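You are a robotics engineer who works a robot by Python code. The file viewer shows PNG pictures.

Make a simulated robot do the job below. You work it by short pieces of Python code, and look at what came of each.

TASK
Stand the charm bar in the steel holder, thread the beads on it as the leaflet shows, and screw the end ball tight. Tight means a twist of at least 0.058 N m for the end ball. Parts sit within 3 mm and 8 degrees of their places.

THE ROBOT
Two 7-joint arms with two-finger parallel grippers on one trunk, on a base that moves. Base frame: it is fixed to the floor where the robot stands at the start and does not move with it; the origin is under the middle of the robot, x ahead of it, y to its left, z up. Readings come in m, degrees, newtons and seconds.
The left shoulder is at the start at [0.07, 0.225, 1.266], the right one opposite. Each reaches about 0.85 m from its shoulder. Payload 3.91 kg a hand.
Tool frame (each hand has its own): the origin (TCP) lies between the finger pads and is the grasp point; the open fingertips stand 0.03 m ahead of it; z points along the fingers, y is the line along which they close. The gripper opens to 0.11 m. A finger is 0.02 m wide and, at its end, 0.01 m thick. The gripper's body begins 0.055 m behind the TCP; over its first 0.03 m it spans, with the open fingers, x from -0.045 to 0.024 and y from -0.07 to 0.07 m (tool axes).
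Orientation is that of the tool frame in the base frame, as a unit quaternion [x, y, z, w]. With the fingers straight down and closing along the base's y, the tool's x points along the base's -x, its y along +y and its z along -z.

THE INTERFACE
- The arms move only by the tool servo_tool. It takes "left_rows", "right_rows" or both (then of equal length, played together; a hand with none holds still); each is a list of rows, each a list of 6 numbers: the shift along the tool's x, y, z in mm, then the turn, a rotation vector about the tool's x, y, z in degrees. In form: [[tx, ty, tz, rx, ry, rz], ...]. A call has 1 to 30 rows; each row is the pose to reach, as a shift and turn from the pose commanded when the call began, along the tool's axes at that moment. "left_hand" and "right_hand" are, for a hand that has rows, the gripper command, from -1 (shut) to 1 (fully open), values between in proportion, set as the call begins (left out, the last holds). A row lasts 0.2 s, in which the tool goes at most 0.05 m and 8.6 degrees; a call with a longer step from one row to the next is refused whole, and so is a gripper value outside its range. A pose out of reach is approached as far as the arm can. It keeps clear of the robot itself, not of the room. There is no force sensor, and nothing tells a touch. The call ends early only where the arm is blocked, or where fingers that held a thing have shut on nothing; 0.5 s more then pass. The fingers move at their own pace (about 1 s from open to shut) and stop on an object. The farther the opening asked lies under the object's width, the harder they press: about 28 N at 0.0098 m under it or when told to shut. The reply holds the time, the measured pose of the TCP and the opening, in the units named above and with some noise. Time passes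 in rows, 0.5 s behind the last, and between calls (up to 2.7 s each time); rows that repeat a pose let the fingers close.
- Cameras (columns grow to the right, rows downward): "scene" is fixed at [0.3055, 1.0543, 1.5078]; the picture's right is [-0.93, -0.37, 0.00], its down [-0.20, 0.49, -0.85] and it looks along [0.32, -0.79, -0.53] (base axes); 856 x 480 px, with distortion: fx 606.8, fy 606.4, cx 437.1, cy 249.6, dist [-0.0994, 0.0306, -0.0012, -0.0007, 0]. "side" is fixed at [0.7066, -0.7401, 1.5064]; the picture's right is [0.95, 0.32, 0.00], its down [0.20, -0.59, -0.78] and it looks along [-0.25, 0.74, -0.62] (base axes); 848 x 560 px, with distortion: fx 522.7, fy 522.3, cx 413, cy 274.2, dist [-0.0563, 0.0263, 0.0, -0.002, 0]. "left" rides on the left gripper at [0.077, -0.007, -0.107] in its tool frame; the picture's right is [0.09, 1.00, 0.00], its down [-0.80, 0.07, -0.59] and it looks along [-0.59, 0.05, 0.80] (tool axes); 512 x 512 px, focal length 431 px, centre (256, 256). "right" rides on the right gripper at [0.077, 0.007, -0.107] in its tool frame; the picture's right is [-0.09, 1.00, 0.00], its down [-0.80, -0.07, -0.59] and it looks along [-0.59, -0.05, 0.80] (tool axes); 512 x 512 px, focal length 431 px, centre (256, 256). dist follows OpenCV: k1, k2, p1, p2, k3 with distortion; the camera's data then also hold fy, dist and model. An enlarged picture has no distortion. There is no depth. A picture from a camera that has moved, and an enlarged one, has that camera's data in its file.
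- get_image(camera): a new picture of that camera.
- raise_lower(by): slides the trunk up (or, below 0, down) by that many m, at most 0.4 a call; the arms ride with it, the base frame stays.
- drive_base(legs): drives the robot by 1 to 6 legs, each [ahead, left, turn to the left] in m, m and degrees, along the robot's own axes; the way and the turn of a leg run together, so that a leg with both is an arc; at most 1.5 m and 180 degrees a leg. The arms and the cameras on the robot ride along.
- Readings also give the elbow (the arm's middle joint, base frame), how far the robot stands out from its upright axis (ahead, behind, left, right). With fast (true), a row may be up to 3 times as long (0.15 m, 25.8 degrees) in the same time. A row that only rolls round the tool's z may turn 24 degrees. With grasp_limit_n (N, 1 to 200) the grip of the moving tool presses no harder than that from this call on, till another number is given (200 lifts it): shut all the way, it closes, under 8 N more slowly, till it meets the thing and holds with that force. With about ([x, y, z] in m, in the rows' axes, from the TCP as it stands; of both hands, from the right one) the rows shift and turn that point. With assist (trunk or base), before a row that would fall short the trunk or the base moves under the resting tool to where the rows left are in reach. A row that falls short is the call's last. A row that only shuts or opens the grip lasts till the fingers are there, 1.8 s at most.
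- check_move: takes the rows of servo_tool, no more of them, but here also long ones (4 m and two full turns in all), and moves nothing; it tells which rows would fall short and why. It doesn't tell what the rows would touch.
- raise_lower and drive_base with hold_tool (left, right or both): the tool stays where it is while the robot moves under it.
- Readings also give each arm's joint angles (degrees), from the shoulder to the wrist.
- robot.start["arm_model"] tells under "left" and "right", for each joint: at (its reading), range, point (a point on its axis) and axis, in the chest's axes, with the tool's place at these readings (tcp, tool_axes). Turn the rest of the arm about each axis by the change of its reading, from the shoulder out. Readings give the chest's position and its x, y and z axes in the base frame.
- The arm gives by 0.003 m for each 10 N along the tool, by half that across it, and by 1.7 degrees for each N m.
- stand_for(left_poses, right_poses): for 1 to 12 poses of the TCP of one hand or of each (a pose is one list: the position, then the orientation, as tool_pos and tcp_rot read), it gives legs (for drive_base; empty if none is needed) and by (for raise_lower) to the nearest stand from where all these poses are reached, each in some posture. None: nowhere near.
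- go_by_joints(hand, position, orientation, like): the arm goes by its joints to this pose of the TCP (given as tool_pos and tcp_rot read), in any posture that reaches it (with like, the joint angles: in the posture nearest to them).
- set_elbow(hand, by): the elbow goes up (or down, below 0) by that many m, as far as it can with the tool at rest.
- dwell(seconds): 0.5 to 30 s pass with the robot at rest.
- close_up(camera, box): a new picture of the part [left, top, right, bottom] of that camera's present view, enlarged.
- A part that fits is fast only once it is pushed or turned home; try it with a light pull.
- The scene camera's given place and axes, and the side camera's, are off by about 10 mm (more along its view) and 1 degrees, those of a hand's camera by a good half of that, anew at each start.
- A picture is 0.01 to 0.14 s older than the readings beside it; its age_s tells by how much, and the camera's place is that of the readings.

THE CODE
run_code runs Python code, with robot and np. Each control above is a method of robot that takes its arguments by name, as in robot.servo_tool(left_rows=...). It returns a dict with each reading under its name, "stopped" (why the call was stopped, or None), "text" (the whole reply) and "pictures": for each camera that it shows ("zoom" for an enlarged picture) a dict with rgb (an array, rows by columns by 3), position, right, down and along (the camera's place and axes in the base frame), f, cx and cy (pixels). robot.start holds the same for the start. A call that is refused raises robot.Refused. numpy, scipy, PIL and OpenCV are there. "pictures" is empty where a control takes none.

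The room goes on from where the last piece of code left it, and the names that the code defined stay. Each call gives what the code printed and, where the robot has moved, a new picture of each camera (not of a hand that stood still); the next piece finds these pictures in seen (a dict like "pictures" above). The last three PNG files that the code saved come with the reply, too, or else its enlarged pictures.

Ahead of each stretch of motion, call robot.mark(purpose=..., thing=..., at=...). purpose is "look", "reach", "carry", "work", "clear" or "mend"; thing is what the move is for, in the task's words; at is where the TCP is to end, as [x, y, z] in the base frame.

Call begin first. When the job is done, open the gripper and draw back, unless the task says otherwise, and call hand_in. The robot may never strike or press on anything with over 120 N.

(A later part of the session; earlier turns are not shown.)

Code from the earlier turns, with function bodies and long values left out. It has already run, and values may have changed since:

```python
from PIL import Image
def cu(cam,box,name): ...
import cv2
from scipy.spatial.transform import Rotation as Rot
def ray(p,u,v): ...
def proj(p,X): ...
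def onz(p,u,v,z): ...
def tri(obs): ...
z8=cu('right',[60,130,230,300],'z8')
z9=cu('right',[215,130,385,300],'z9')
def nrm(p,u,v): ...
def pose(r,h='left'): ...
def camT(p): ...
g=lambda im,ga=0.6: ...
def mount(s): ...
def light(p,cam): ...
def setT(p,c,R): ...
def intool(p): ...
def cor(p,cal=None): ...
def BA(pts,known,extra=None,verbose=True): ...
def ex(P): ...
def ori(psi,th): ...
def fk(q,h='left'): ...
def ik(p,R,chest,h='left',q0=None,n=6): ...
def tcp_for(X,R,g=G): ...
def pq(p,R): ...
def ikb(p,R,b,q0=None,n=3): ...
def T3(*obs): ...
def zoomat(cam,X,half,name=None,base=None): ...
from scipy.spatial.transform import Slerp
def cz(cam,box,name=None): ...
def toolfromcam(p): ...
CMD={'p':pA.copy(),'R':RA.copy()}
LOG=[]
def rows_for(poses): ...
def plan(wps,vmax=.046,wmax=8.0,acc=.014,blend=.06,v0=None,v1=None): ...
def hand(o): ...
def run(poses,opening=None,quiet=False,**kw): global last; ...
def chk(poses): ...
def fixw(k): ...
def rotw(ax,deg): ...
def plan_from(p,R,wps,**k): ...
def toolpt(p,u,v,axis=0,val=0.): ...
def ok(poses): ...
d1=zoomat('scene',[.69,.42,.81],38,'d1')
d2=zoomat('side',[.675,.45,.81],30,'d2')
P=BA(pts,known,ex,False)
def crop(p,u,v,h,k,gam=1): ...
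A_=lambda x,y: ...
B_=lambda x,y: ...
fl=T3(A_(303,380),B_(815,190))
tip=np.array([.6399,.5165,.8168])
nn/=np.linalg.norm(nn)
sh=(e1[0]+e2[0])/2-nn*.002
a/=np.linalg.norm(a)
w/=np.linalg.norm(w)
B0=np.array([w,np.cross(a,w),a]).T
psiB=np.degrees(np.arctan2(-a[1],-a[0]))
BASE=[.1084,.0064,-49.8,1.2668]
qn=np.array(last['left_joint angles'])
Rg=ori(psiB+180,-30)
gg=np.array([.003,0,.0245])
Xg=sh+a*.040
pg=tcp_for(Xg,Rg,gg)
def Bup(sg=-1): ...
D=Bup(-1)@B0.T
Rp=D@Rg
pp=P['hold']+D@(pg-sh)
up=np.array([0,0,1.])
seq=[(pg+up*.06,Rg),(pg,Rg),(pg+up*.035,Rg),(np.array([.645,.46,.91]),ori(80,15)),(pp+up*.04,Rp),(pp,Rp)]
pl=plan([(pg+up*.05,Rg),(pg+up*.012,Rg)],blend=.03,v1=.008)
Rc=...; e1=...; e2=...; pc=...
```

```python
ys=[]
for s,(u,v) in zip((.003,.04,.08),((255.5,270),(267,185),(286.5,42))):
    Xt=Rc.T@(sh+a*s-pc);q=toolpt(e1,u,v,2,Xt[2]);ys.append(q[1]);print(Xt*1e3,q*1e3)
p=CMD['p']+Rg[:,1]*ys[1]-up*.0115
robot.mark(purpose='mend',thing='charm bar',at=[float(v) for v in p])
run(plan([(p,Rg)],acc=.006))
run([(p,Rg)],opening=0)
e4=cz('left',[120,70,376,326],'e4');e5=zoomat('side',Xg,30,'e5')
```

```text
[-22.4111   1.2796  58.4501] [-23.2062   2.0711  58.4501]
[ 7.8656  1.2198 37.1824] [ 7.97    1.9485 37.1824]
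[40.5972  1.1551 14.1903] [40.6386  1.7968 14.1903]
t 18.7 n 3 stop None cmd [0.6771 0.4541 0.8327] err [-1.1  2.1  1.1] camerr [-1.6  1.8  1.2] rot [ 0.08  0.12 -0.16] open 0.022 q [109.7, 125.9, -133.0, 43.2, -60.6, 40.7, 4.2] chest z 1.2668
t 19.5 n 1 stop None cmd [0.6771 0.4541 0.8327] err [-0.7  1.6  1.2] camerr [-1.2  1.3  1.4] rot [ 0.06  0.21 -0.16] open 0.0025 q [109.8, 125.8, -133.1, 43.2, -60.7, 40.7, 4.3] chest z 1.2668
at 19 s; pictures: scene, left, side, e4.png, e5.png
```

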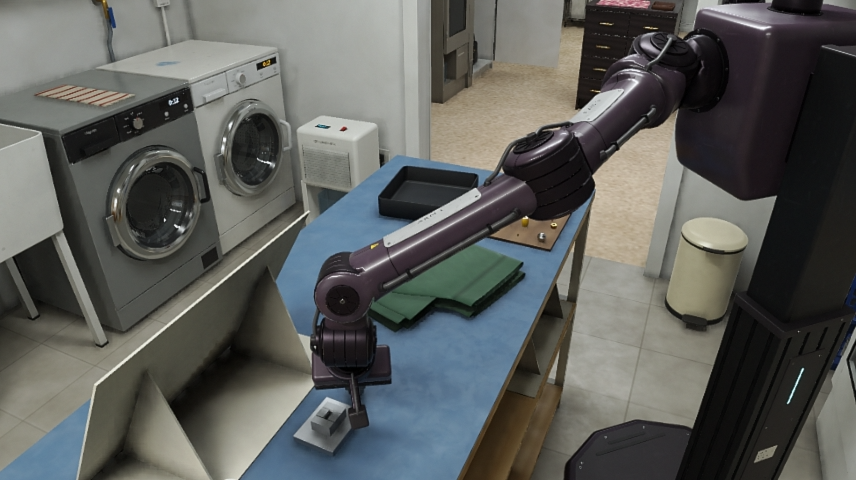

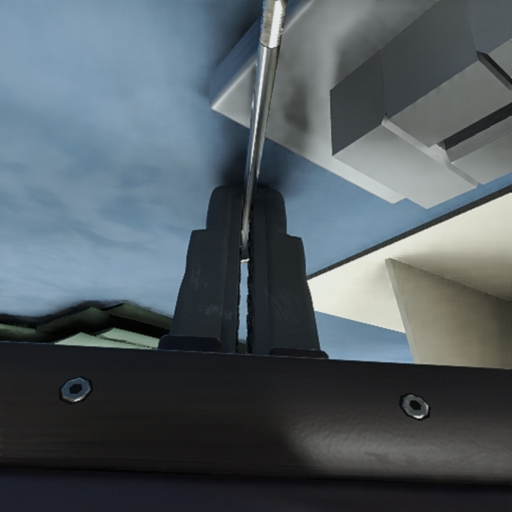

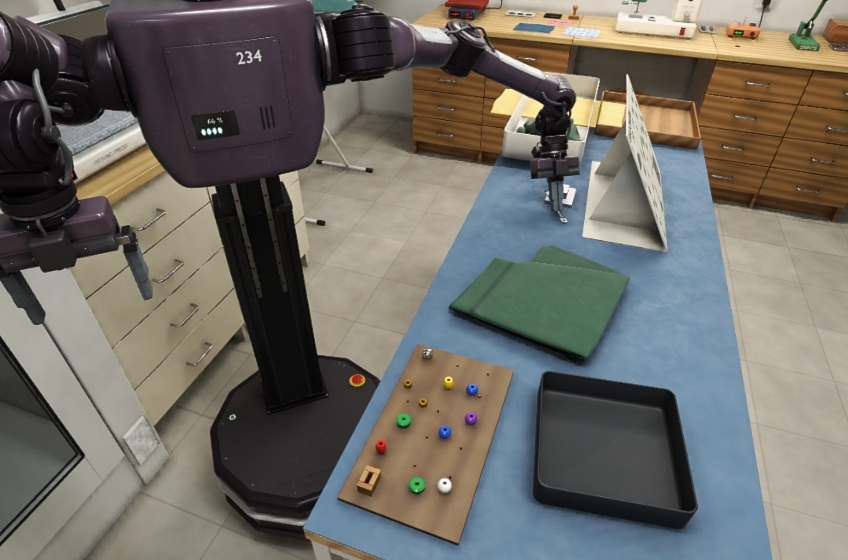

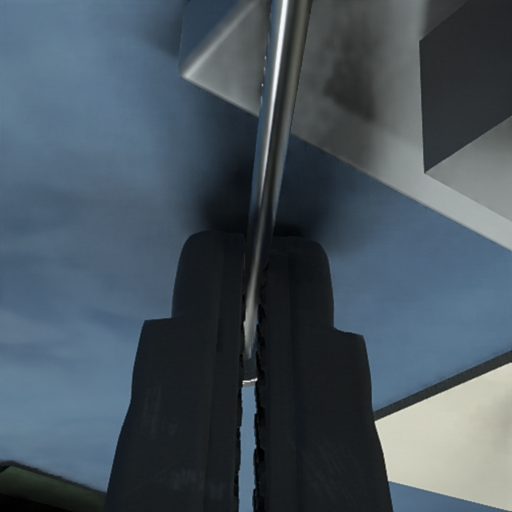

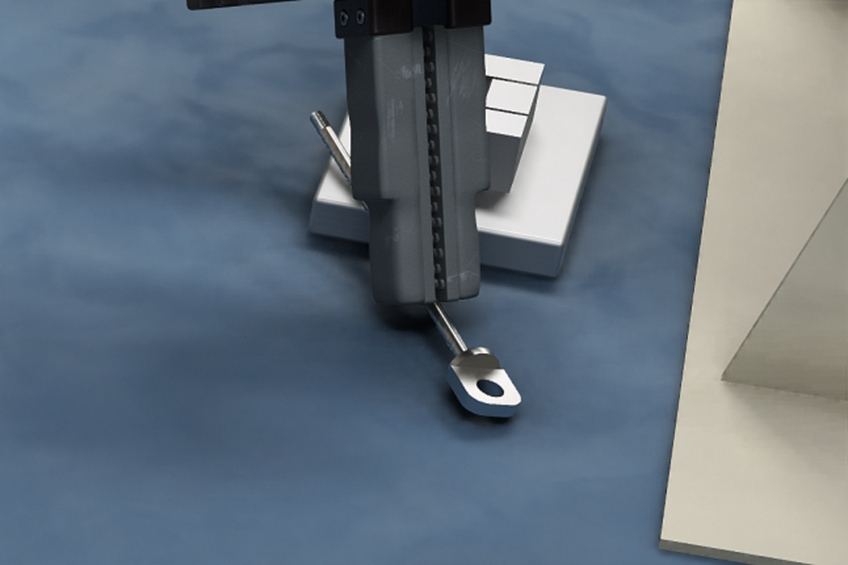

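```python
off=np.mean([l[4]-l[0] for l in LOG[-4:]],0);print(off);CMD['p']=CMD['p']+off
p0=CMD['p'].copy()
shT=Rg.T@(sh-p0);shT[1]=0;BT=Rg.T@B0;print(shT,BT)
ppl=P['hold']-Rp@shT
mid=Slerp([0,1],Rot.from_matrix([Rg,Rp]))(.6).as_matrix()
pl=plan([(p0+up*.03,Rg),(np.array([.655,.465,.915]),mid),(ppl+up*.027,Rp)],blend=[.015,.04],vmax=.03,wmax=7.5,acc=.008)
for p,R in pl: print((p+R@(shT-.017*BT[:,2])).round(3),(p+R@(shT+.123*BT[:,2])).round(3),(p+R@[.09,0,-.107]).round(3))
```

```text
[-0.0018  0.0014  0.0012]
[-0.0307  0.      0.05  ] [[ 0.087   0.5683  0.8182]
 [ 0.9885 -0.1514  0.    ]
 [ 0.1239  0.8088 -0.5749]]
[0.709 0.396 0.809] [0.641 0.517 0.821] [0.611 0.57  0.886]
[0.709 0.396 0.821] [0.641 0.517 0.833] [0.611 0.57  0.898]
[0.706 0.396 0.835] [0.641 0.519 0.848] [0.611 0.571 0.913]
[0.702 0.396 0.836] [0.646 0.523 0.855] [0.618 0.573 0.923]
[0.697 0.397 0.838] [0.651 0.527 0.864] [0.624 0.574 0.933]
[0.692 0.398 0.839] [0.657 0.53  0.872] [0.629 0.574 0.944]
[0.687 0.4   0.84 ] [0.662 0.532 0.882] [0.635 0.573 0.955]
[0.682 0.403 0.841] [0.666 0.532 0.891] [0.639 0.571 0.966]
[0.678 0.406 0.842] [0.671 0.532 0.901] [0.643 0.568 0.977]
[0.674 0.41  0.843] [0.675 0.532 0.911] [0.646 0.565 0.988]
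[0.671 0.414 0.843] [0.679 0.531 0.921] [0.649 0.56  0.998]
[0.669 0.42  0.843] [0.682 0.529 0.93 ] [0.65  0.556 1.008]
[0.667 0.426 0.843] [0.685 0.527 0.938] [0.651 0.551 1.017]
[0.666 0.433 0.843] [0.688 0.524 0.947] [0.651 0.546 1.025]
[0.665 0.441 0.843] [0.689 0.522 0.954] [0.651 0.541 1.032]
[0.665 0.451 0.843] [0.69  0.522 0.961] [0.649 0.538 1.038]
[0.666 0.462 0.843] [0.691 0.521 0.967] [0.647 0.536 1.043]
[0.668 0.474 0.842] [0.691 0.521 0.971] [0.644 0.535 1.045]
[0.671 0.486 0.84 ] [0.69  0.522 0.974] [0.641 0.535 1.047]
[0.674 0.498 0.839] [0.689 0.523 0.976] [0.637 0.535 1.047]
[0.678 0.51  0.839] [0.686 0.523 0.978] [0.632 0.535 1.047]
[0.68  0.518 0.839] [0.684 0.524 0.978] [0.628 0.536 1.046]
[0.682 0.523 0.839] [0.683 0.524 0.979] [0.626 0.536 1.045]
[0.683 0.525 0.839] [0.683 0.525 0.979] [0.625 0.536 1.045]
at 19 s; pictures: none, as the robot has not moved
```

```python
pl=plan([(p0+up*.03,Rg),(np.array([.655,.465,.92]),mid),(ppl+up*.026,Rp)],blend=[.015,.04],vmax=.03,wmax=7.5,acc=.008)
robot.mark(purpose='mend',thing='charm bar',at=[float(v) for v in ppl+up*.026])
if ok(pl):
    run(pl)
    h1=cz('left',[120,0,376,256],'h1');h2=zoomat('side',P['hold']+up*.07,45,'h2');h3=zoomat('scene',P['hold']+up*.07,60,'h3')
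    pc,Rc=LOG[-1][4:]
    for s in(-.017,0,.1226):
        X=pc+Rc@(shT+s*BT[:,2]);print(X,[proj(cor(h),X) for h in(h1,h2,h3)])
```

```text
t 24.5 n 24 stop None cmd [0.6597 0.5292 0.9084] err [ 0.7  1.4 -0.6] camerr [-1.   0.9  0. ] rot [-0.05  0.17  0.32] open 0.0029 q [84.0, 142.7, -147.0, 71.3, 29.1, 30.6, -84.7] chest z 1.2667
[0.6813 0.5255 0.8375] [array([239.822 , 523.5858]), array([392.4397, 411.1578]), array([448.9666, 358.9814])]
[0.6814 0.5256 0.8545] [array([242.9377, 499.3993]), array([399.4277, 375.8151]), array([444.8497, 326.3494])]
[0.6818 0.5257 0.9771] [array([307.288 ,  -0.1357]), array([453.2814, 103.4414]), array([412.5123,  70.032 ])]
at 25 s; pictures: scene, left, side, h1.png, h2.png, h3.png
```

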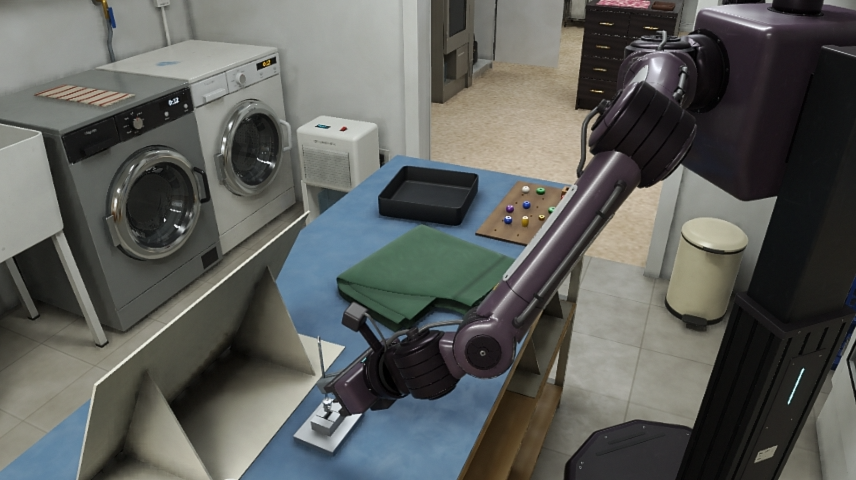

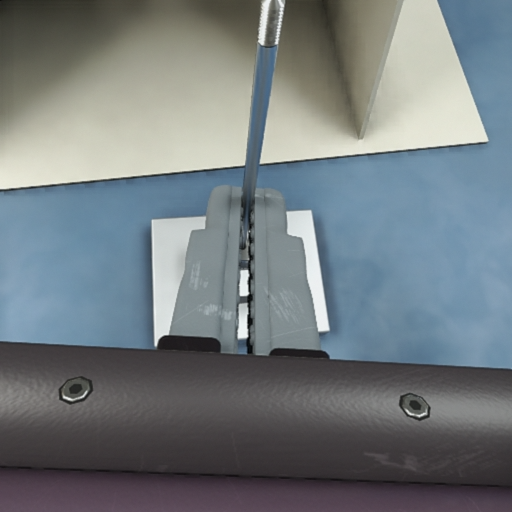

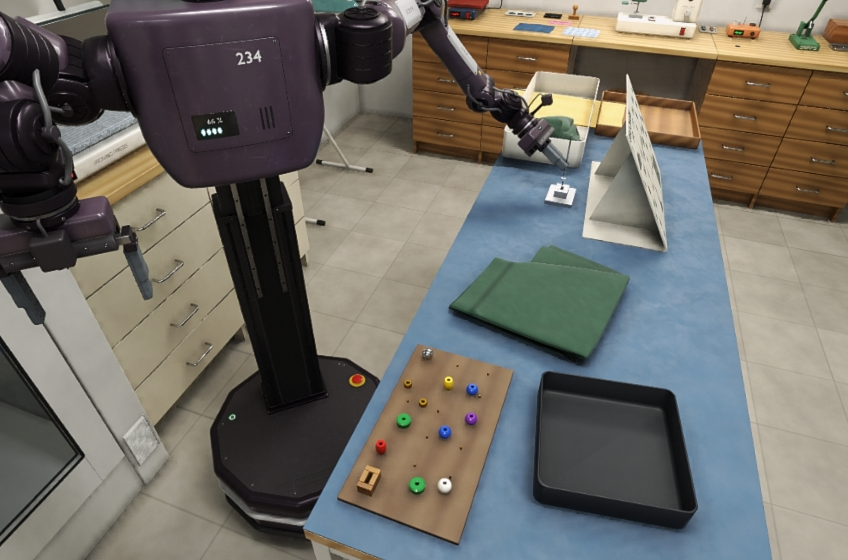

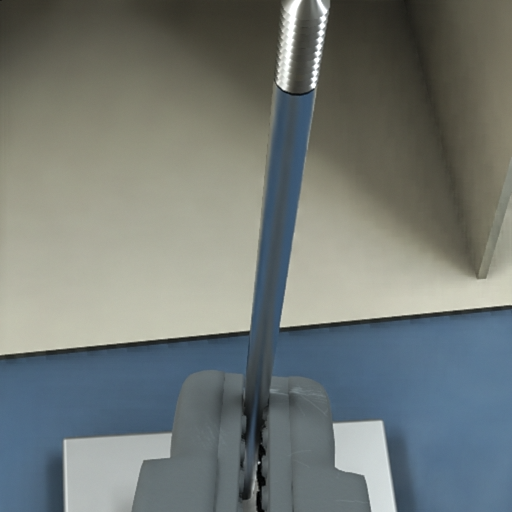

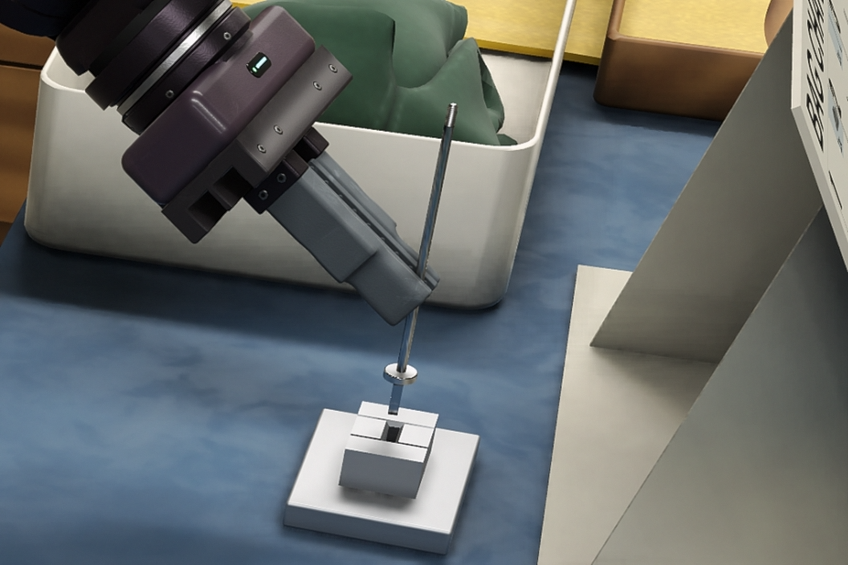

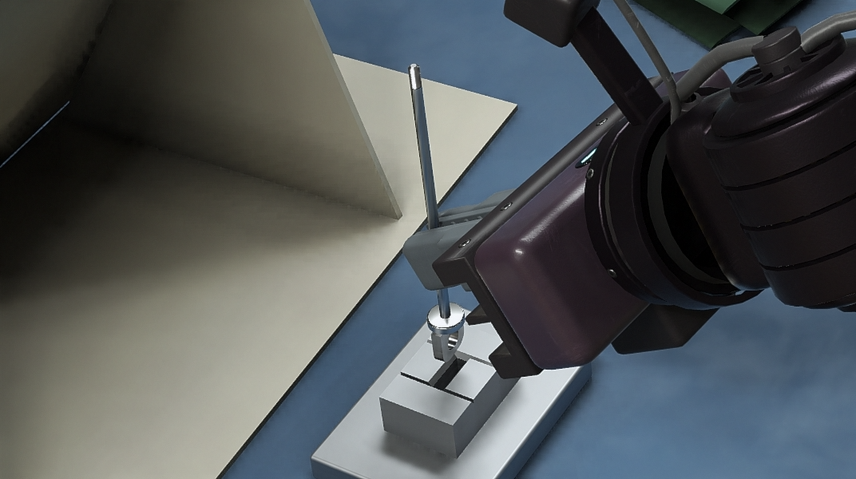

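```python
h4=zoomat('side',P['hold']+up*.015,30);h5=zoomat('scene',P['hold']+up*.015,30)
def view(p,X,h,k,lines=(),gam=1):
    q=cor(p);u,v=np.round(proj(q,X)).astype(int);im=np.ascontiguousarray(crop(p,u,v,h,k,gam))
    for L,col in lines:
        uv=np.array([(proj(q,x)-[u-h,v-h])*k for x in L]);cv2.polylines(im,[np.round(uv*16).astype(np.int32)],False,col,1,cv2.LINE_AA,4)
    return im
def circ(c,r,R=np.eye(3)): return [np.array(c)+R@[r*np.cos(t),r*np.sin(t),0] for t in np.linspace(0,2*np.pi,49)]
def rect(c,R,a,b): return [np.array(c)+R@[sx*a,sy*b,0] for sx,sy in((1,1),(1,-1),(-1,-1),(-1,1),(1,1))]
def barlines(s,B):
    red=(255,0,0)
    return [(circ(s+B[:,2]*.003,.007,B),red),(rect(s,B,.008,.002),red),(rect(s-B[:,2]*.016,B,.008,.002),red),([s-B[:,2]*.026,s+B[:,2]*.12],red)]
sW=pc+Rc@shT;BW=Rc@BT
L=barlines(sW,BW)+[(rect(P['hold'],Bup(),.0105,.0045),(0,255,0)),(rect(P['hold'],Bup(),.024,.017),(0,255,0))]
Image.fromarray(np.hstack([view(h,P['hold']+up*.015,hh,k,L) for h,hh,k in((h4,75,4),(h5,100,3))])).save('h.png')
print('tip',T3((h2,452.5,105),(h3,413.5,67)))
```

```text
tip (array([0.6819, 0.5243, 0.9772]), [0.0003, 0.0003])
at 25 s; pictures: h.png
```

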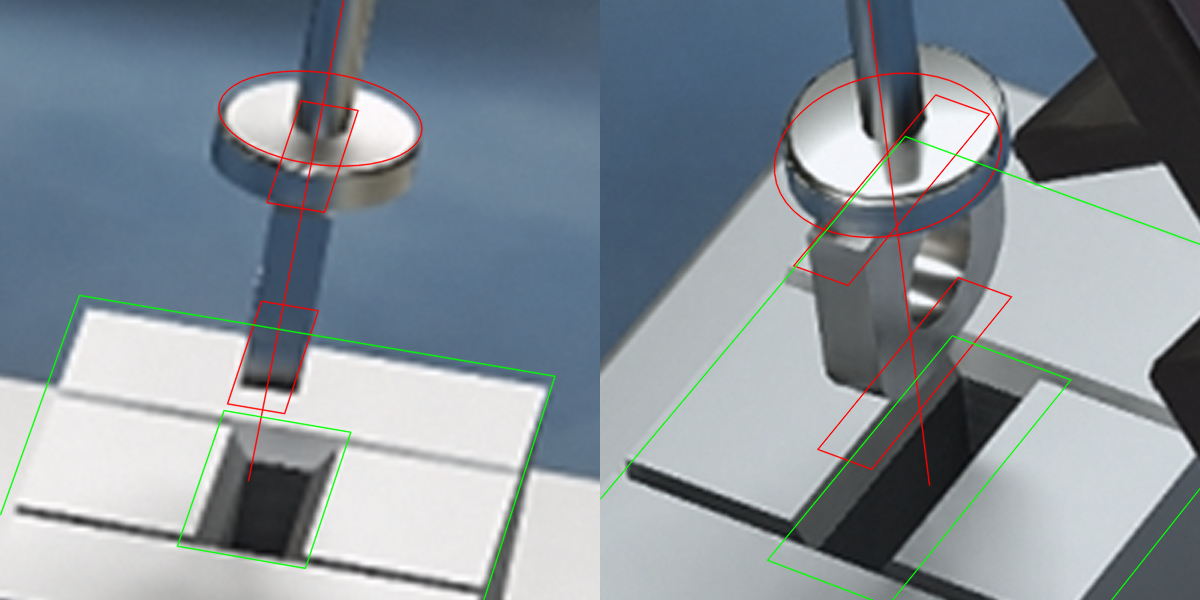

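```python
def unview(p,X,h,k,x,y):
    u,v=np.round(proj(cor(p),X)).astype(int);return (p,u-h+x/k,v-h+y/k)
Xc=P['hold']+up*.015
A_=lambda x,y:unview(h4,Xc,75,4,x,y);B_=lambda x,y:unview(h5,Xc,100,3,x-600,y)
fl=T3(A_(319,122),B_(896,125));sl=T3(A_(266,490.5),B_(917.5,451));print(fl,sl)
s1=T3(A_(194,531),B_(1043,381))[0];s2=T3(A_(337,449),B_(792,521))[0];s3=T3(A_(231,427),B_(893,562))[0];print(s1,s2,s3,np.linalg.norm(s1-s3),np.linalg.norm(s2-s3))
tp=np.array([.6819,.5243,.9772]);ax=tp-fl[0];print(np.linalg.norm(ax));ax/=np.linalg.norm(ax);print(np.degrees(ax[:2]))
L=barlines(fl[0]-.003*up,BW)+[(rect(sl[0],Bup(),.0095,.004),(0,255,0))]
Image.fromarray(np.hstack([view(h,Xc,hh,k,L) for h,hh,k in((h4,75,4),(h5,100,3))])).save('h.png')
```

```text
(array([0.6816, 0.5238, 0.8582]), [0.0002, 0.0002]) (array([0.6829, 0.5237, 0.829 ]), [0.0002, 0.0002])
[0.6786 0.5157 0.8293] [0.6872 0.5318 0.8289] [0.6795 0.5324 0.829 ] 0.016740314256362833 0.007670821715633689
0.11901286024876222
[0.1494 0.2545]
at 25 s; pictures: h.png
```

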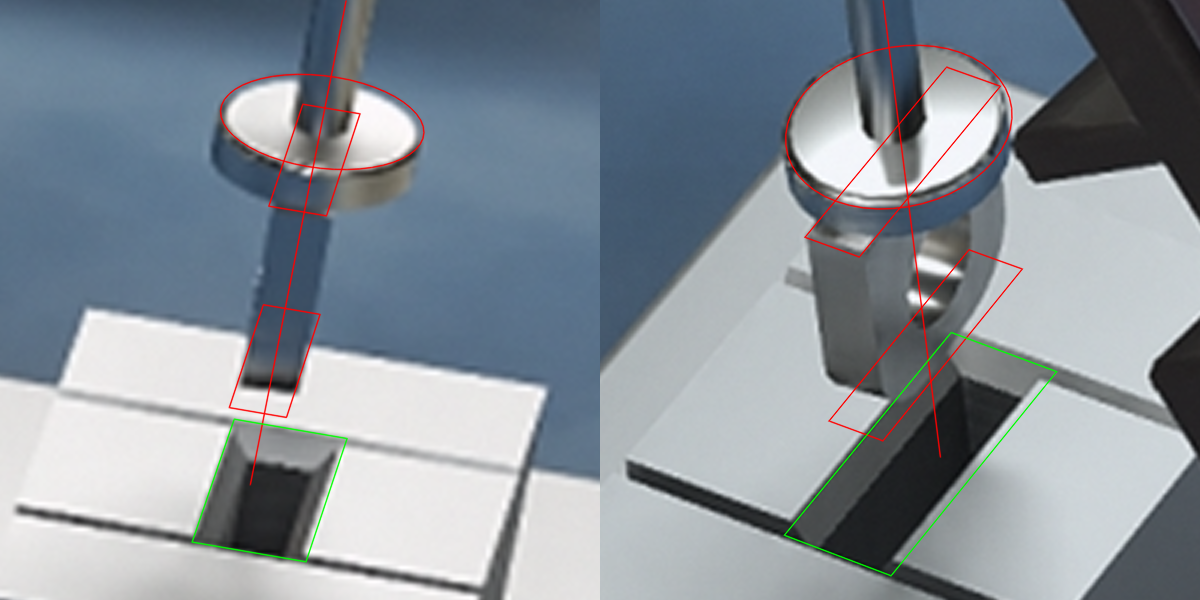

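```python
SLOT=sl[0].copy()
p0=CMD['p'].copy();dl=np.array([.0014,-.0001,0])
robot.mark(purpose='carry',thing='charm bar',at=[float(v) for v in p0+dl-up*.0262])
run([(p0+dl*f-up*d,Rp) for f,d in((.7,.002),(1,.006),(1,.010),(1,.014),(1,.018))])
h4=zoomat('side',Xc,30);h5=zoomat('scene',Xc,30)
L=barlines(fl[0]-.003*up+dl-.018*up,BW)
Image.fromarray(np.hstack([view(h,Xc,hh,k,L[:1]) for h,hh,k in((h4,75,4),(h5,100,3))])).save('h.png')
```

```text
t 25.9 n 5 stop None cmd [0.6611 0.5291 0.8904] err [ 0.6  1.1 -0.2] camerr [0.2 0.5 0. ] rot [-0.2   0.17  0.44] open 0.0028 q [88.7, 143.7, -146.4, 69.2, 24.7, 32.0, -88.9] chest z 1.2637
at 26 s; pictures: scene, left, side, h.png
```

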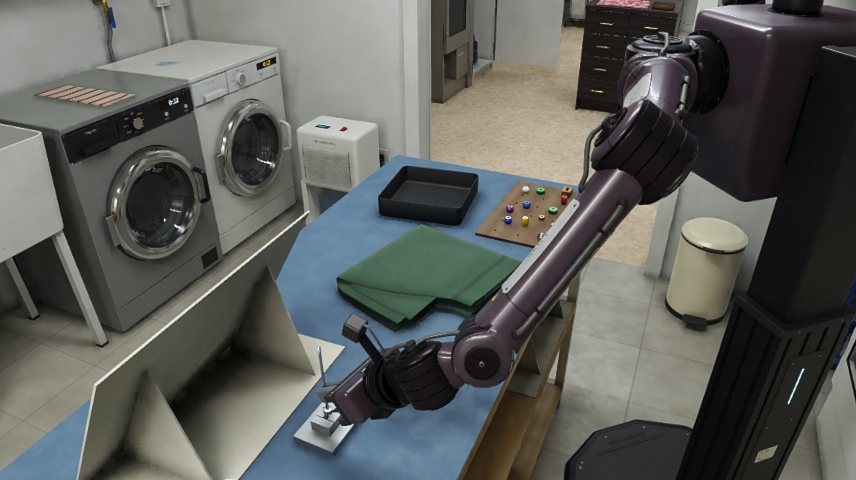

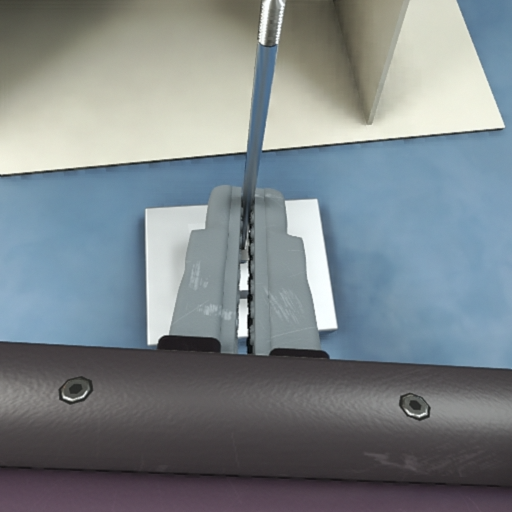

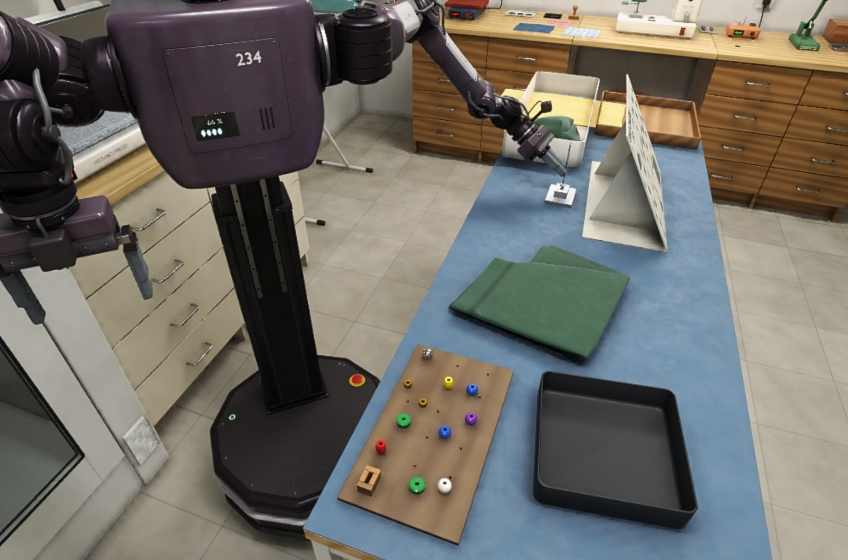

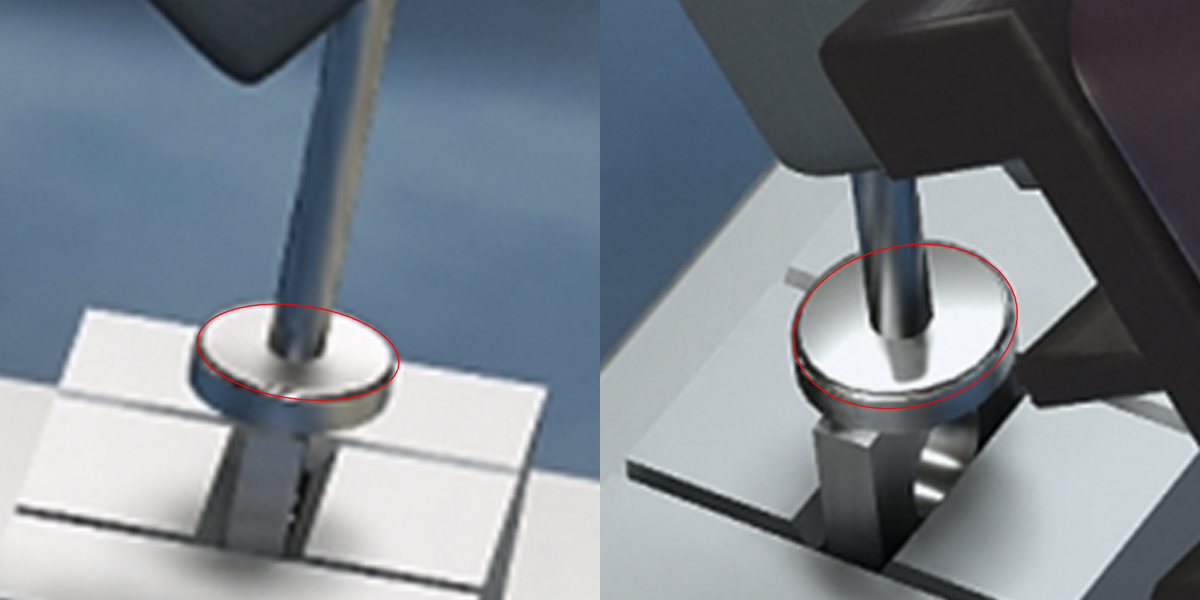

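```python
p0=CMD['p'].copy()
robot.mark(purpose='work',thing='charm bar',at=[float(v) for v in p0-up*.0102])
run([(p0-up*d,Rp) for d in(.003,.006,.0085,.0102)])
h4=zoomat('side',Xc,30);h5=zoomat('scene',Xc,30)
L=barlines(SLOT,BW)
Image.fromarray(np.hstack([view(h,Xc,hh,k,L[:1]) for h,hh,k in((h4,75,4),(h5,100,3))])).save('h.png')
h1b=cz('left',[120,0,376,256],'h1')
```

```text
t 27.2 n 4 stop None cmd [0.6611 0.5291 0.8802] err [ 0.7 -0.4  1.7] camerr [-0.2 -0.2  1.6] rot [-0.08  0.03 -0.11] open 0.0029 q [92.1, 144.3, -146.3, 67.2, 22.0, 33.4, -92.1] chest z 1.2666
at 27 s; pictures: scene, left, side, h.png, h1.png
```

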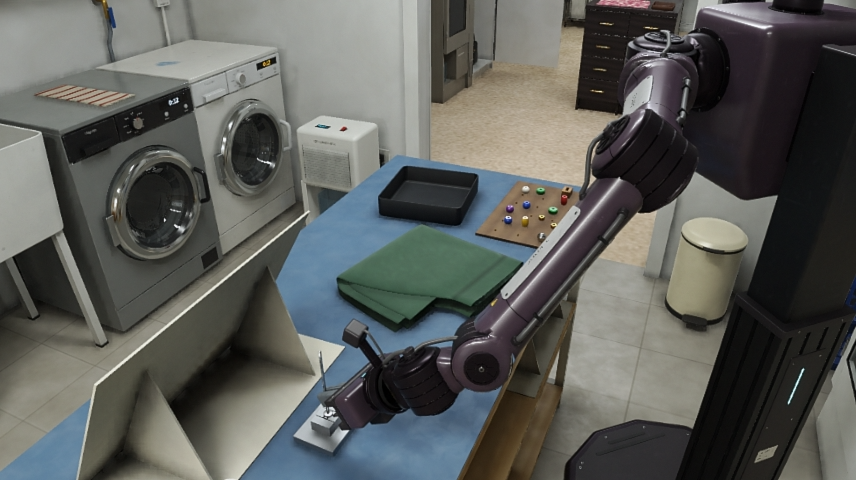

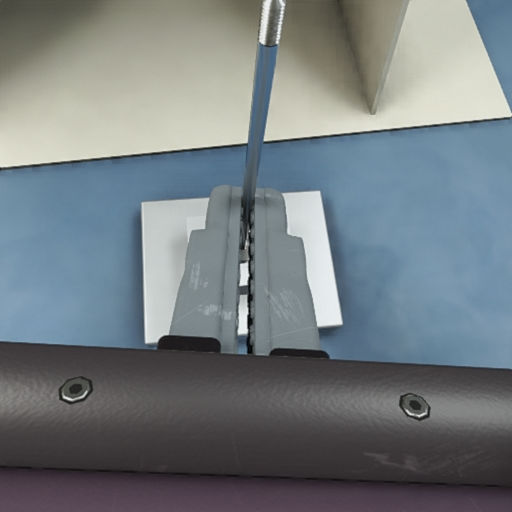

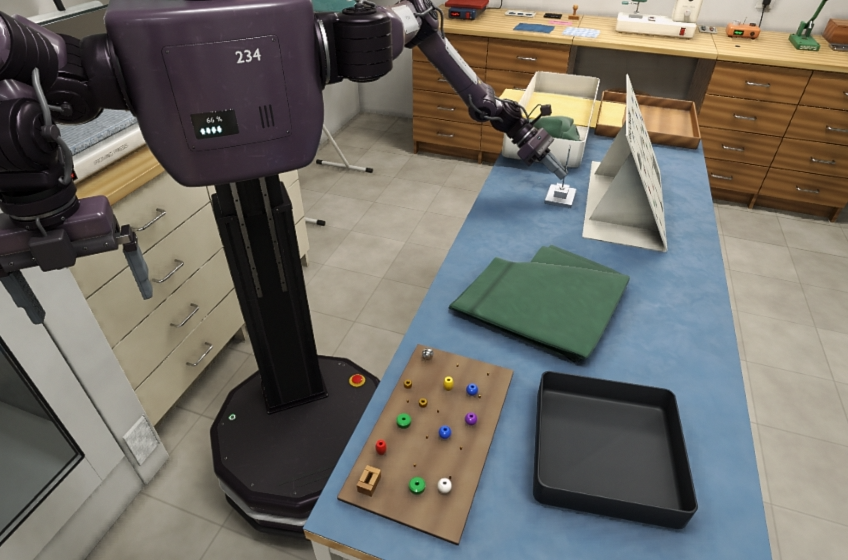

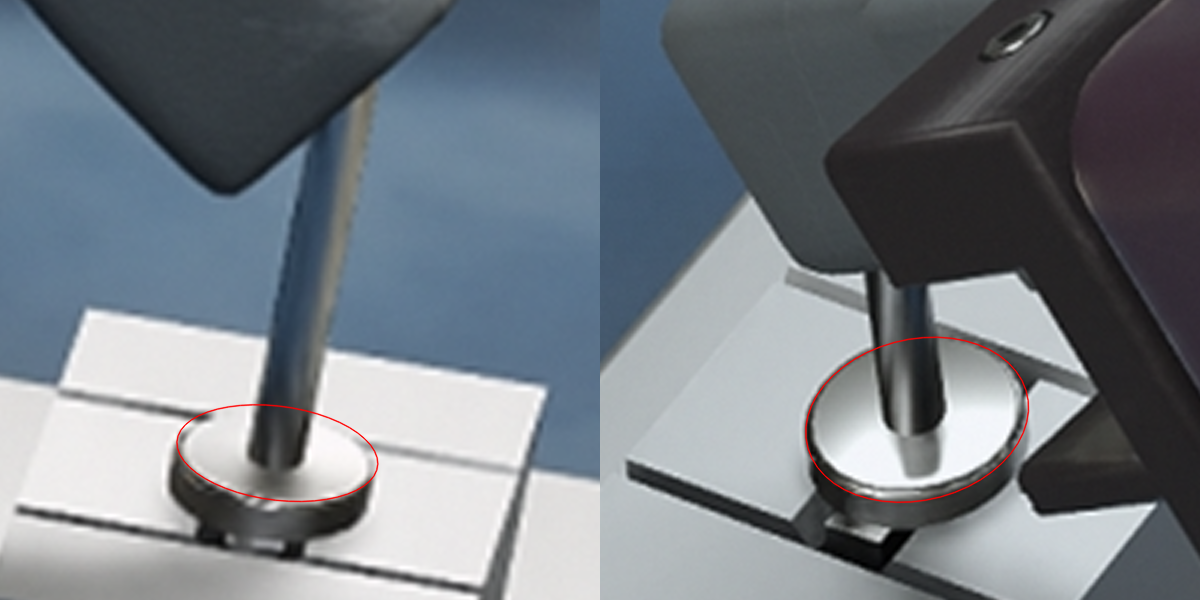

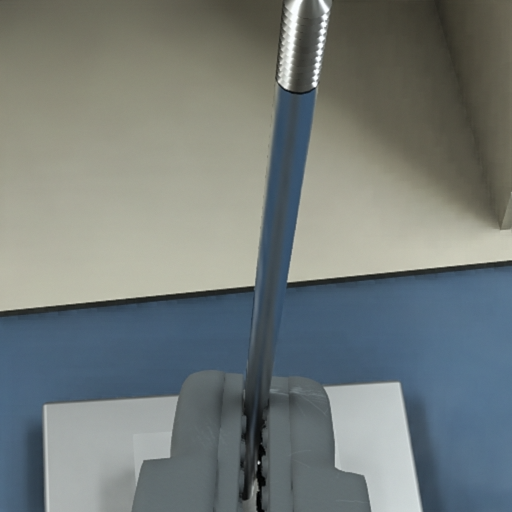

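```python
pseat=CMD['p']+up*.0017
robot.mark(purpose='work',thing='charm bar',at=[float(v) for v in pseat+up*.0013])
run([(pseat,Rp),(pseat+up*.0013,Rp)])
h4=zoomat('side',Xc,30);h5=zoomat('scene',Xc,30)
Image.fromarray(np.hstack([view(h,Xc,hh,k,L[:1]) for h,hh,k in((h4,75,4),(h5,100,3))])).save('h.png')
```

```text
t 28.0 n 2 stop None cmd [0.6611 0.5291 0.8832] err [-0.6  0.5  0.1] camerr [0.3 0.6 0.7] rot [ 0.14  0.33 -0.  ] open 0.0029 q [91.1, 144.3, -146.0, 68.1, 22.0, 32.8, -92.0] chest z 1.2659
at 28 s; pictures: scene, side, h.png
```

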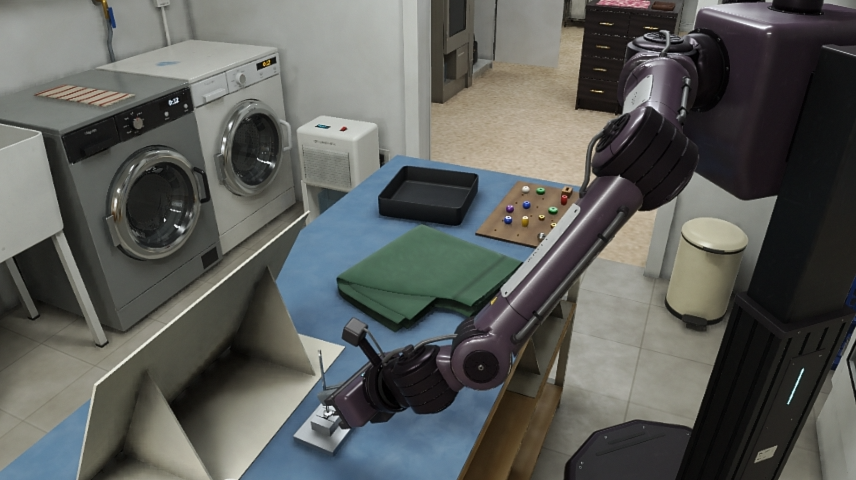

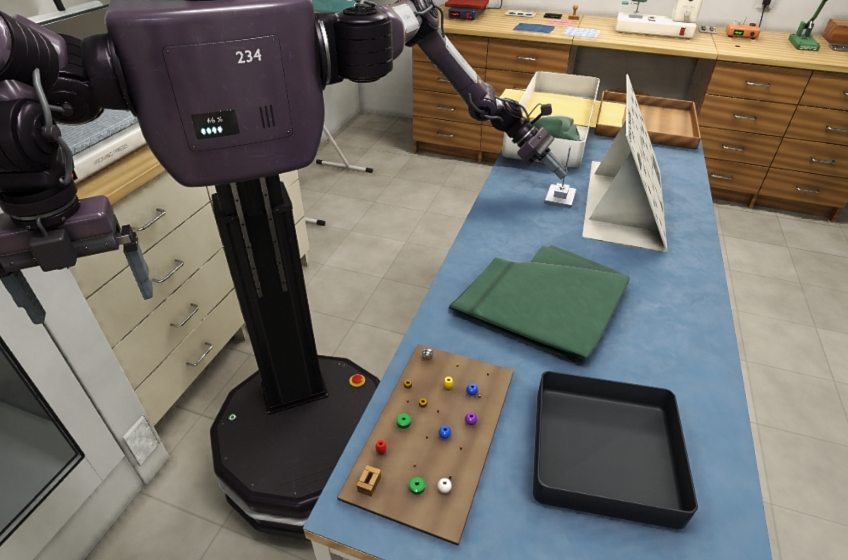

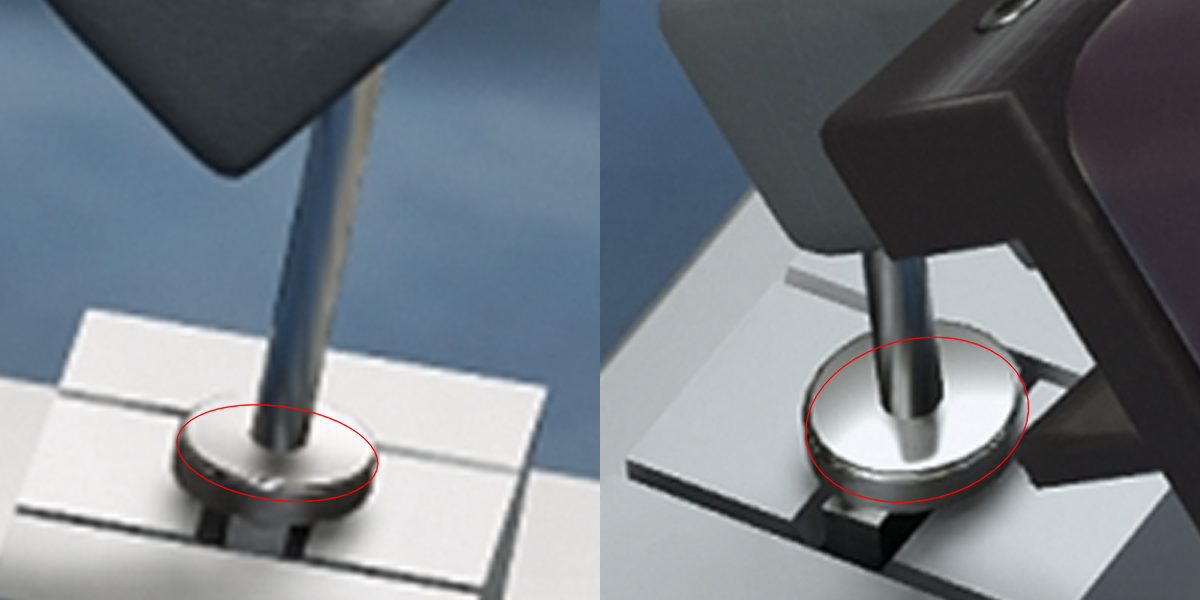

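```python
robot.mark(purpose='work',thing='charm bar',at=[float(v) for v in pseat])
run([(pseat-up*d,Rp) for d in(.0005,.003,.0052)])
h4=zoomat('side',Xc,30);h5=zoomat('scene',Xc,30)
i1=np.hstack([view(h,SLOT,hh,k,L[:1]) for h,hh,k in((h4,50,4),(h5,50,4))])
run([(pseat-up*.001,Rp),(pseat+up*.0008,Rp)])
h4=zoomat('side',Xc,30);h5=zoomat('scene',Xc,30)
i2=np.hstack([view(h,SLOT,hh,k,L[:1]) for h,hh,k in((h4,50,4),(h5,50,4))])
Image.fromarray(np.vstack([i1,i2])).save('h.png')
```

```text
t 28.7 n 3 stop None cmd [0.6611 0.5291 0.8767] err [ 1.1 -0.4  5.2] camerr [-1.2  0.7  5.7] rot [ 0.09 -0.2  -0.16] open 0.0028 q [92.6, 144.2, -146.6, 66.7, 22.4, 33.5, -92.3] chest z 1.2667
t 29.5 n 2 stop None cmd [0.6611 0.5291 0.8827] err [ 0.4 -0.9  0.9] camerr [-0.9 -0.  -0.1] rot [-0.04  0.37 -0.09] open 0.0029 q [91.4, 144.2, -146.2, 67.7, 22.0, 33.1, -91.9] chest z 1.2665
at 29 s; pictures: scene, side, h.png
```

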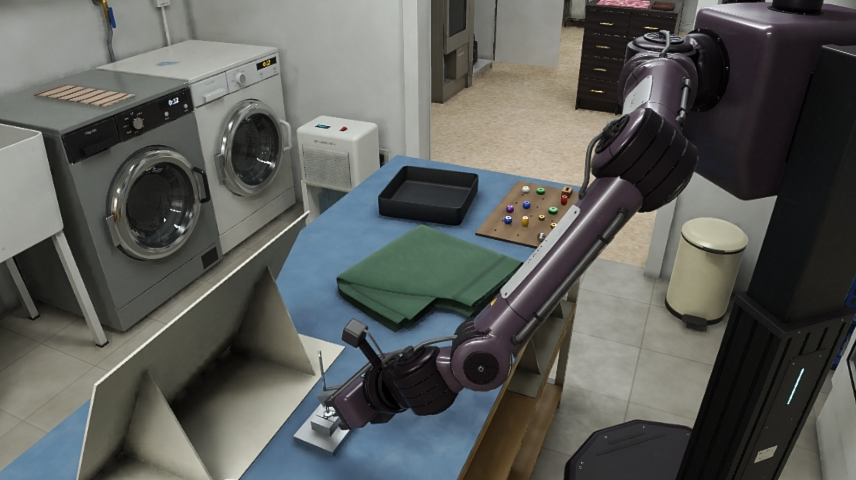

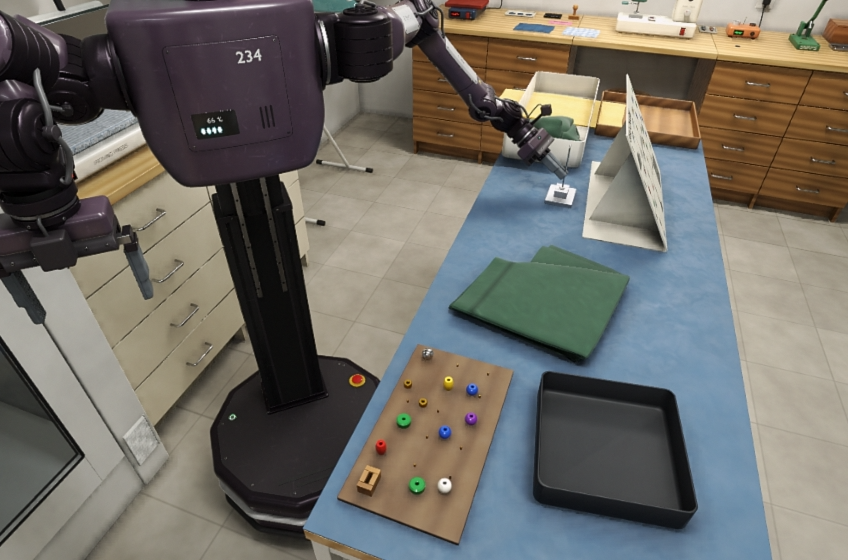

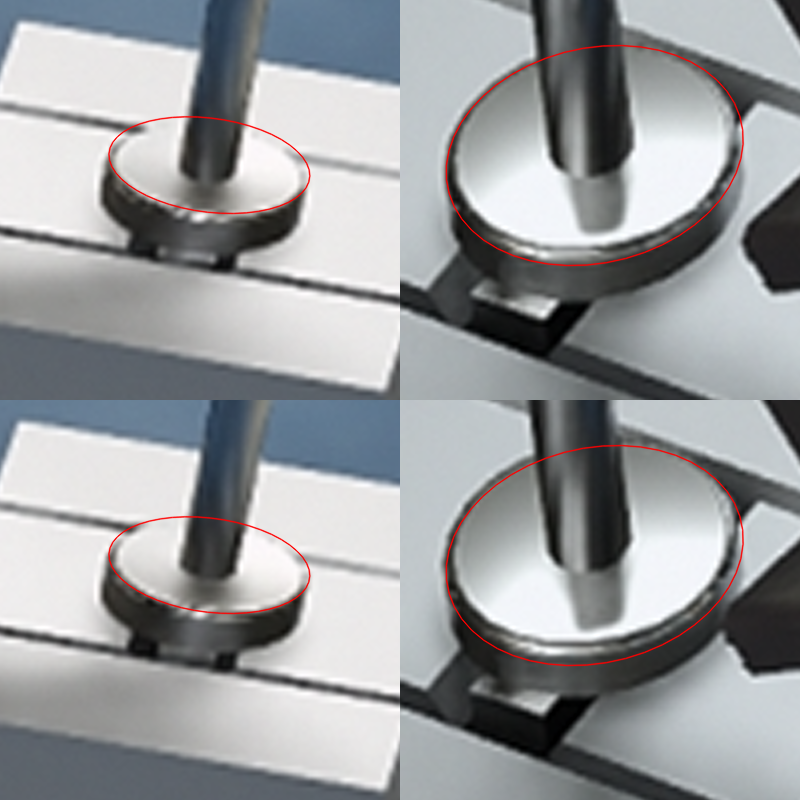

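```python
ZB=.8075
BEAD={'gold':(.009,.014),'blue':(.016,.019),'white':(.016,.019),'purple':(.016,.019),'green':(.012,.024),'red':(.022,.017),'yellow':(.022,.017),'ball':(.02,.02)}
def dims(n): return BEAD[n.rstrip('12')]
pegs=[onz(cor(z8),u,v,.8125) for u,v in((297,295),(434.5,291),(321,410),(450,407))]+[onz(cor(z9),u,v,.8125) for u,v in((102,159),(106,287),(243,401),(386,279),(375,397))]
for n,p,u0,u1,v in(('gold1',z9,172,212,128),('gold2',z9,97,136,226),('green1',z8,420,488,192),('green2',z8,190,254,335),('blue1',z8,451,503,349),('blue2',z9,233,284,375),('white',z8,247,299,411),('red',z8,252,304,170),('ball',z9,373,434,148)):
    z=P[n][2]-(dims(n)[0]/2 if n!='ball' else 0);print(n,P[n],np.linalg.norm(onz(cor(p),u0,v,z)-onz(cor(p),u1,v,z)).round(4))
TH=33
def gripbase(n):  # tool-frame point of the bead's bottom centre
    R=ori(0,TH);dx=.0015 if n.startswith('gold') else .002
    return np.array([-.01,0,.03])+R.T@[dx,0,-(.002 if n[:4] in('gold','gree') else .0022)]
def clearance(n,psi,gone,extra=.010):
    R=ori(psi,TH);p=np.r_[P[n][:2],ZB]-R@gripbase(n);o=(dims(n)[1]+extra)/2
    F=np.array([[x,s*y,z] for x in np.linspace(-.01,.01,9) for s in(1,-1) for y in np.linspace(dims(n)[1]/2,o+.010,6) for z in np.linspace(0,.03,13)])@R.T+p
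    ob=[(k,P[k],dims(k)[1]/2,ZB+dims(k)[0]) for k in('gold1','gold2','blue1','blue2','green1','green2','red','white','yellow','purple','ball') if k!=n and k not in gone]+[('peg',q,.0015,.8135) for q in pegs]+[('block',P['barbase']+[0,d,0],.015,.826) for d in(-.009,.009)]
    return min((round(float(np.min(np.hypot(np.maximum(np.linalg.norm(F[:,:2]-c[:2],axis=1)-r,0),np.maximum(F[:,2]-zt,0))))*1e3,1),k) for k,c,r,zt in ob)
ORDER=['gold1','blue1','green1','red','white','gold2','green2','blue2']
for i,n in enumerate(ORDER): print(n,[(psi,)+clearance(n,psi,ORDER[:i]) for psi in(-70,-55,-40,-25,-10)])
```

```text
gold1 [ 0.5073 -0.206   0.8169] 0.0137
gold2 [ 0.5433 -0.235   0.8168] 0.014
green1 [ 0.5257 -0.2792  0.8195] 0.024
green2 [ 0.5801 -0.3764  0.8195] 0.0245
blue1 [ 0.5931 -0.2798  0.8235] 0.0199
blue2 [ 0.6131 -0.1865  0.8233] 0.0197
white [ 0.6173 -0.3653  0.8234] 0.0207
red [ 0.5108 -0.338   0.8295] 0.018
ball [ 0.5198 -0.1347  0.8172] 0.0207
gold1 [(-70, 17.9, 'gold2'), (-55, 16.9, 'peg'), (-40, 13.8, 'peg'), (-25, 9.6, 'peg'), (-10, 8.6, 'peg')]
blue1 [(-70, 1.9, 'peg'), (-55, 1.8, 'peg'), (-40, 4.1, 'peg'), (-25, 9.3, 'peg'), (-10, 10.5, 'purple')]
green1 [(-70, 15.3, 'peg'), (-55, 14.5, 'gold2'), (-40, 12.6, 'gold2'), (-25, 13.5, 'gold2'), (-10, 12.6, 'gold2')]
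red [(-70, 14.5, 'block'), (-55, 9.7, 'block'), (-40, 4.7, 'block'), (-25, 3.3, 'block'), (-10, 6.0, 'block')]
white [(-70, 2.2, 'green2'), (-55, 1.0, 'green2'), (-40, 2.9, 'green2'), (-25, 0.1, 'peg'), (-10, 0.0, 'peg')]
gold2 [(-70, 1.8, 'peg'), (-55, 5.6, 'peg'), (-40, 10.1, 'peg'), (-25, 12.6, 'peg'), (-10, 14.1, 'peg')]
green2 [(-70, 21.0, 'peg'), (-55, 20.6, 'block'), (-40, 20.6, 'peg'), (-25, 16.9, 'peg'), (-10, 11.3, 'peg')]
blue2 [(-70, 3.0, 'peg'), (-55, 2.8, 'yellow'), (-40, 5.0, 'yellow'), (-25, 9.4, 'peg'), (-10, 7.9, 'peg')]
at 29 s; pictures: none, as the robot has not moved
```

```python
BEAD.update(blue=(.016,.02),white=(.016,.02),purple=(.016,.02),red=(.022,.018),yellow=(.022,.018))
ORDER=['gold2','blue1','green2','red','white','gold1','green1','blue2']
for i,n in enumerate(ORDER): print(n,[(psi,)+clearance(n,psi,ORDER[:i]) for psi in(-70,-55,-40,-25,-10)])
robot.mark(purpose='clear',thing='charm bar',at=[0.62,0.535,0.905])
run([(pseat-up*.0003,Rp)]*3,opening=.024)
def grasp_pose(n,psi):
    R=ori(psi,TH);return np.r_[P[n][:2],ZB]-R@gripbase(n),R
n='gold2';pgb,Rb=grasp_pose(n,-35)
pl=plan([([.62,.535,.91],Rp),([.68,.12,.95],ori(-15,38)),(pgb+up*.065,Rb),(pgb+up*.012,Rb)],blend=[.02,.2,.03],v0=.008,v1=.008)
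print(len(pl),last['left_opening'])
robot.mark(purpose='reach',thing='gold spacer bead',at=[float(v) for v in pgb])
if last['left_opening']>.018 and ok(pl):
    run(pl)
    k1=cz('left',[160,150,330,320],'k1');k2=zoomat('side',P[n],40,'k2');k3=zoomat('scene',SLOT+up*.06,50,'k3')
```

```text
gold2 [(-70, 1.8, 'peg'), (-55, 5.6, 'peg'), (-40, 10.1, 'peg'), (-25, 12.6, 'peg'), (-10, 12.6, 'green1')]
blue1 [(-70, 1.4, 'peg'), (-55, 1.3, 'peg'), (-40, 4.0, 'peg'), (-25, 9.3, 'peg'), (-10, 9.6, 'purple')]
green2 [(-70, 1.7, 'white'), (-55, 0.0, 'white'), (-40, 0.0, 'white'), (-25, 4.3, 'white'), (-10, 9.9, 'white')]
red [(-70, 14.5, 'block'), (-55, 9.7, 'block'), (-40, 4.5, 'block'), (-25, 2.8, 'block'), (-10, 5.5, 'block')]
white [(-70, 8.6, 'peg'), (-55, 6.2, 'peg'), (-40, 3.1, 'peg'), (-25, 0.3, 'peg'), (-10, 0.0, 'peg')]
gold1 [(-70, 19.1, 'peg'), (-55, 16.9, 'peg'), (-40, 13.8, 'peg'), (-25, 9.6, 'peg'), (-10, 8.6, 'peg')]
green1 [(-70, 15.3, 'peg'), (-55, 20.5, 'peg'), (-40, 22.1, 'peg'), (-25, 16.9, 'peg'), (-10, 13.6, 'peg')]
blue2 [(-70, 3.1, 'peg'), (-55, 2.0, 'yellow'), (-40, 4.5, 'yellow'), (-25, 9.3, 'yellow'), (-10, 8.2, 'peg')]
t 30.1 n 3 stop None cmd [0.6611 0.5291 0.8816] err [1.3 0.3 0.3] camerr [0.4 0.  0.5] rot [ 0.24 -0.02 -0.22] open 0.0236 q [92.0, 144.2, -146.4, 67.4, 22.3, 33.0, -92.2] chest z 1.2666
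25 0.0236
left hand would fall short: row 4 (row 4: joint 2, 3 at its end (1 is at the shoulder); short by 0.024 m and 1.0 degrees; another posture of the arm reaches the last pose; with assist the robot looks for a place from which the rows are in reach)
at 30 s; pictures: scene, left, side
```

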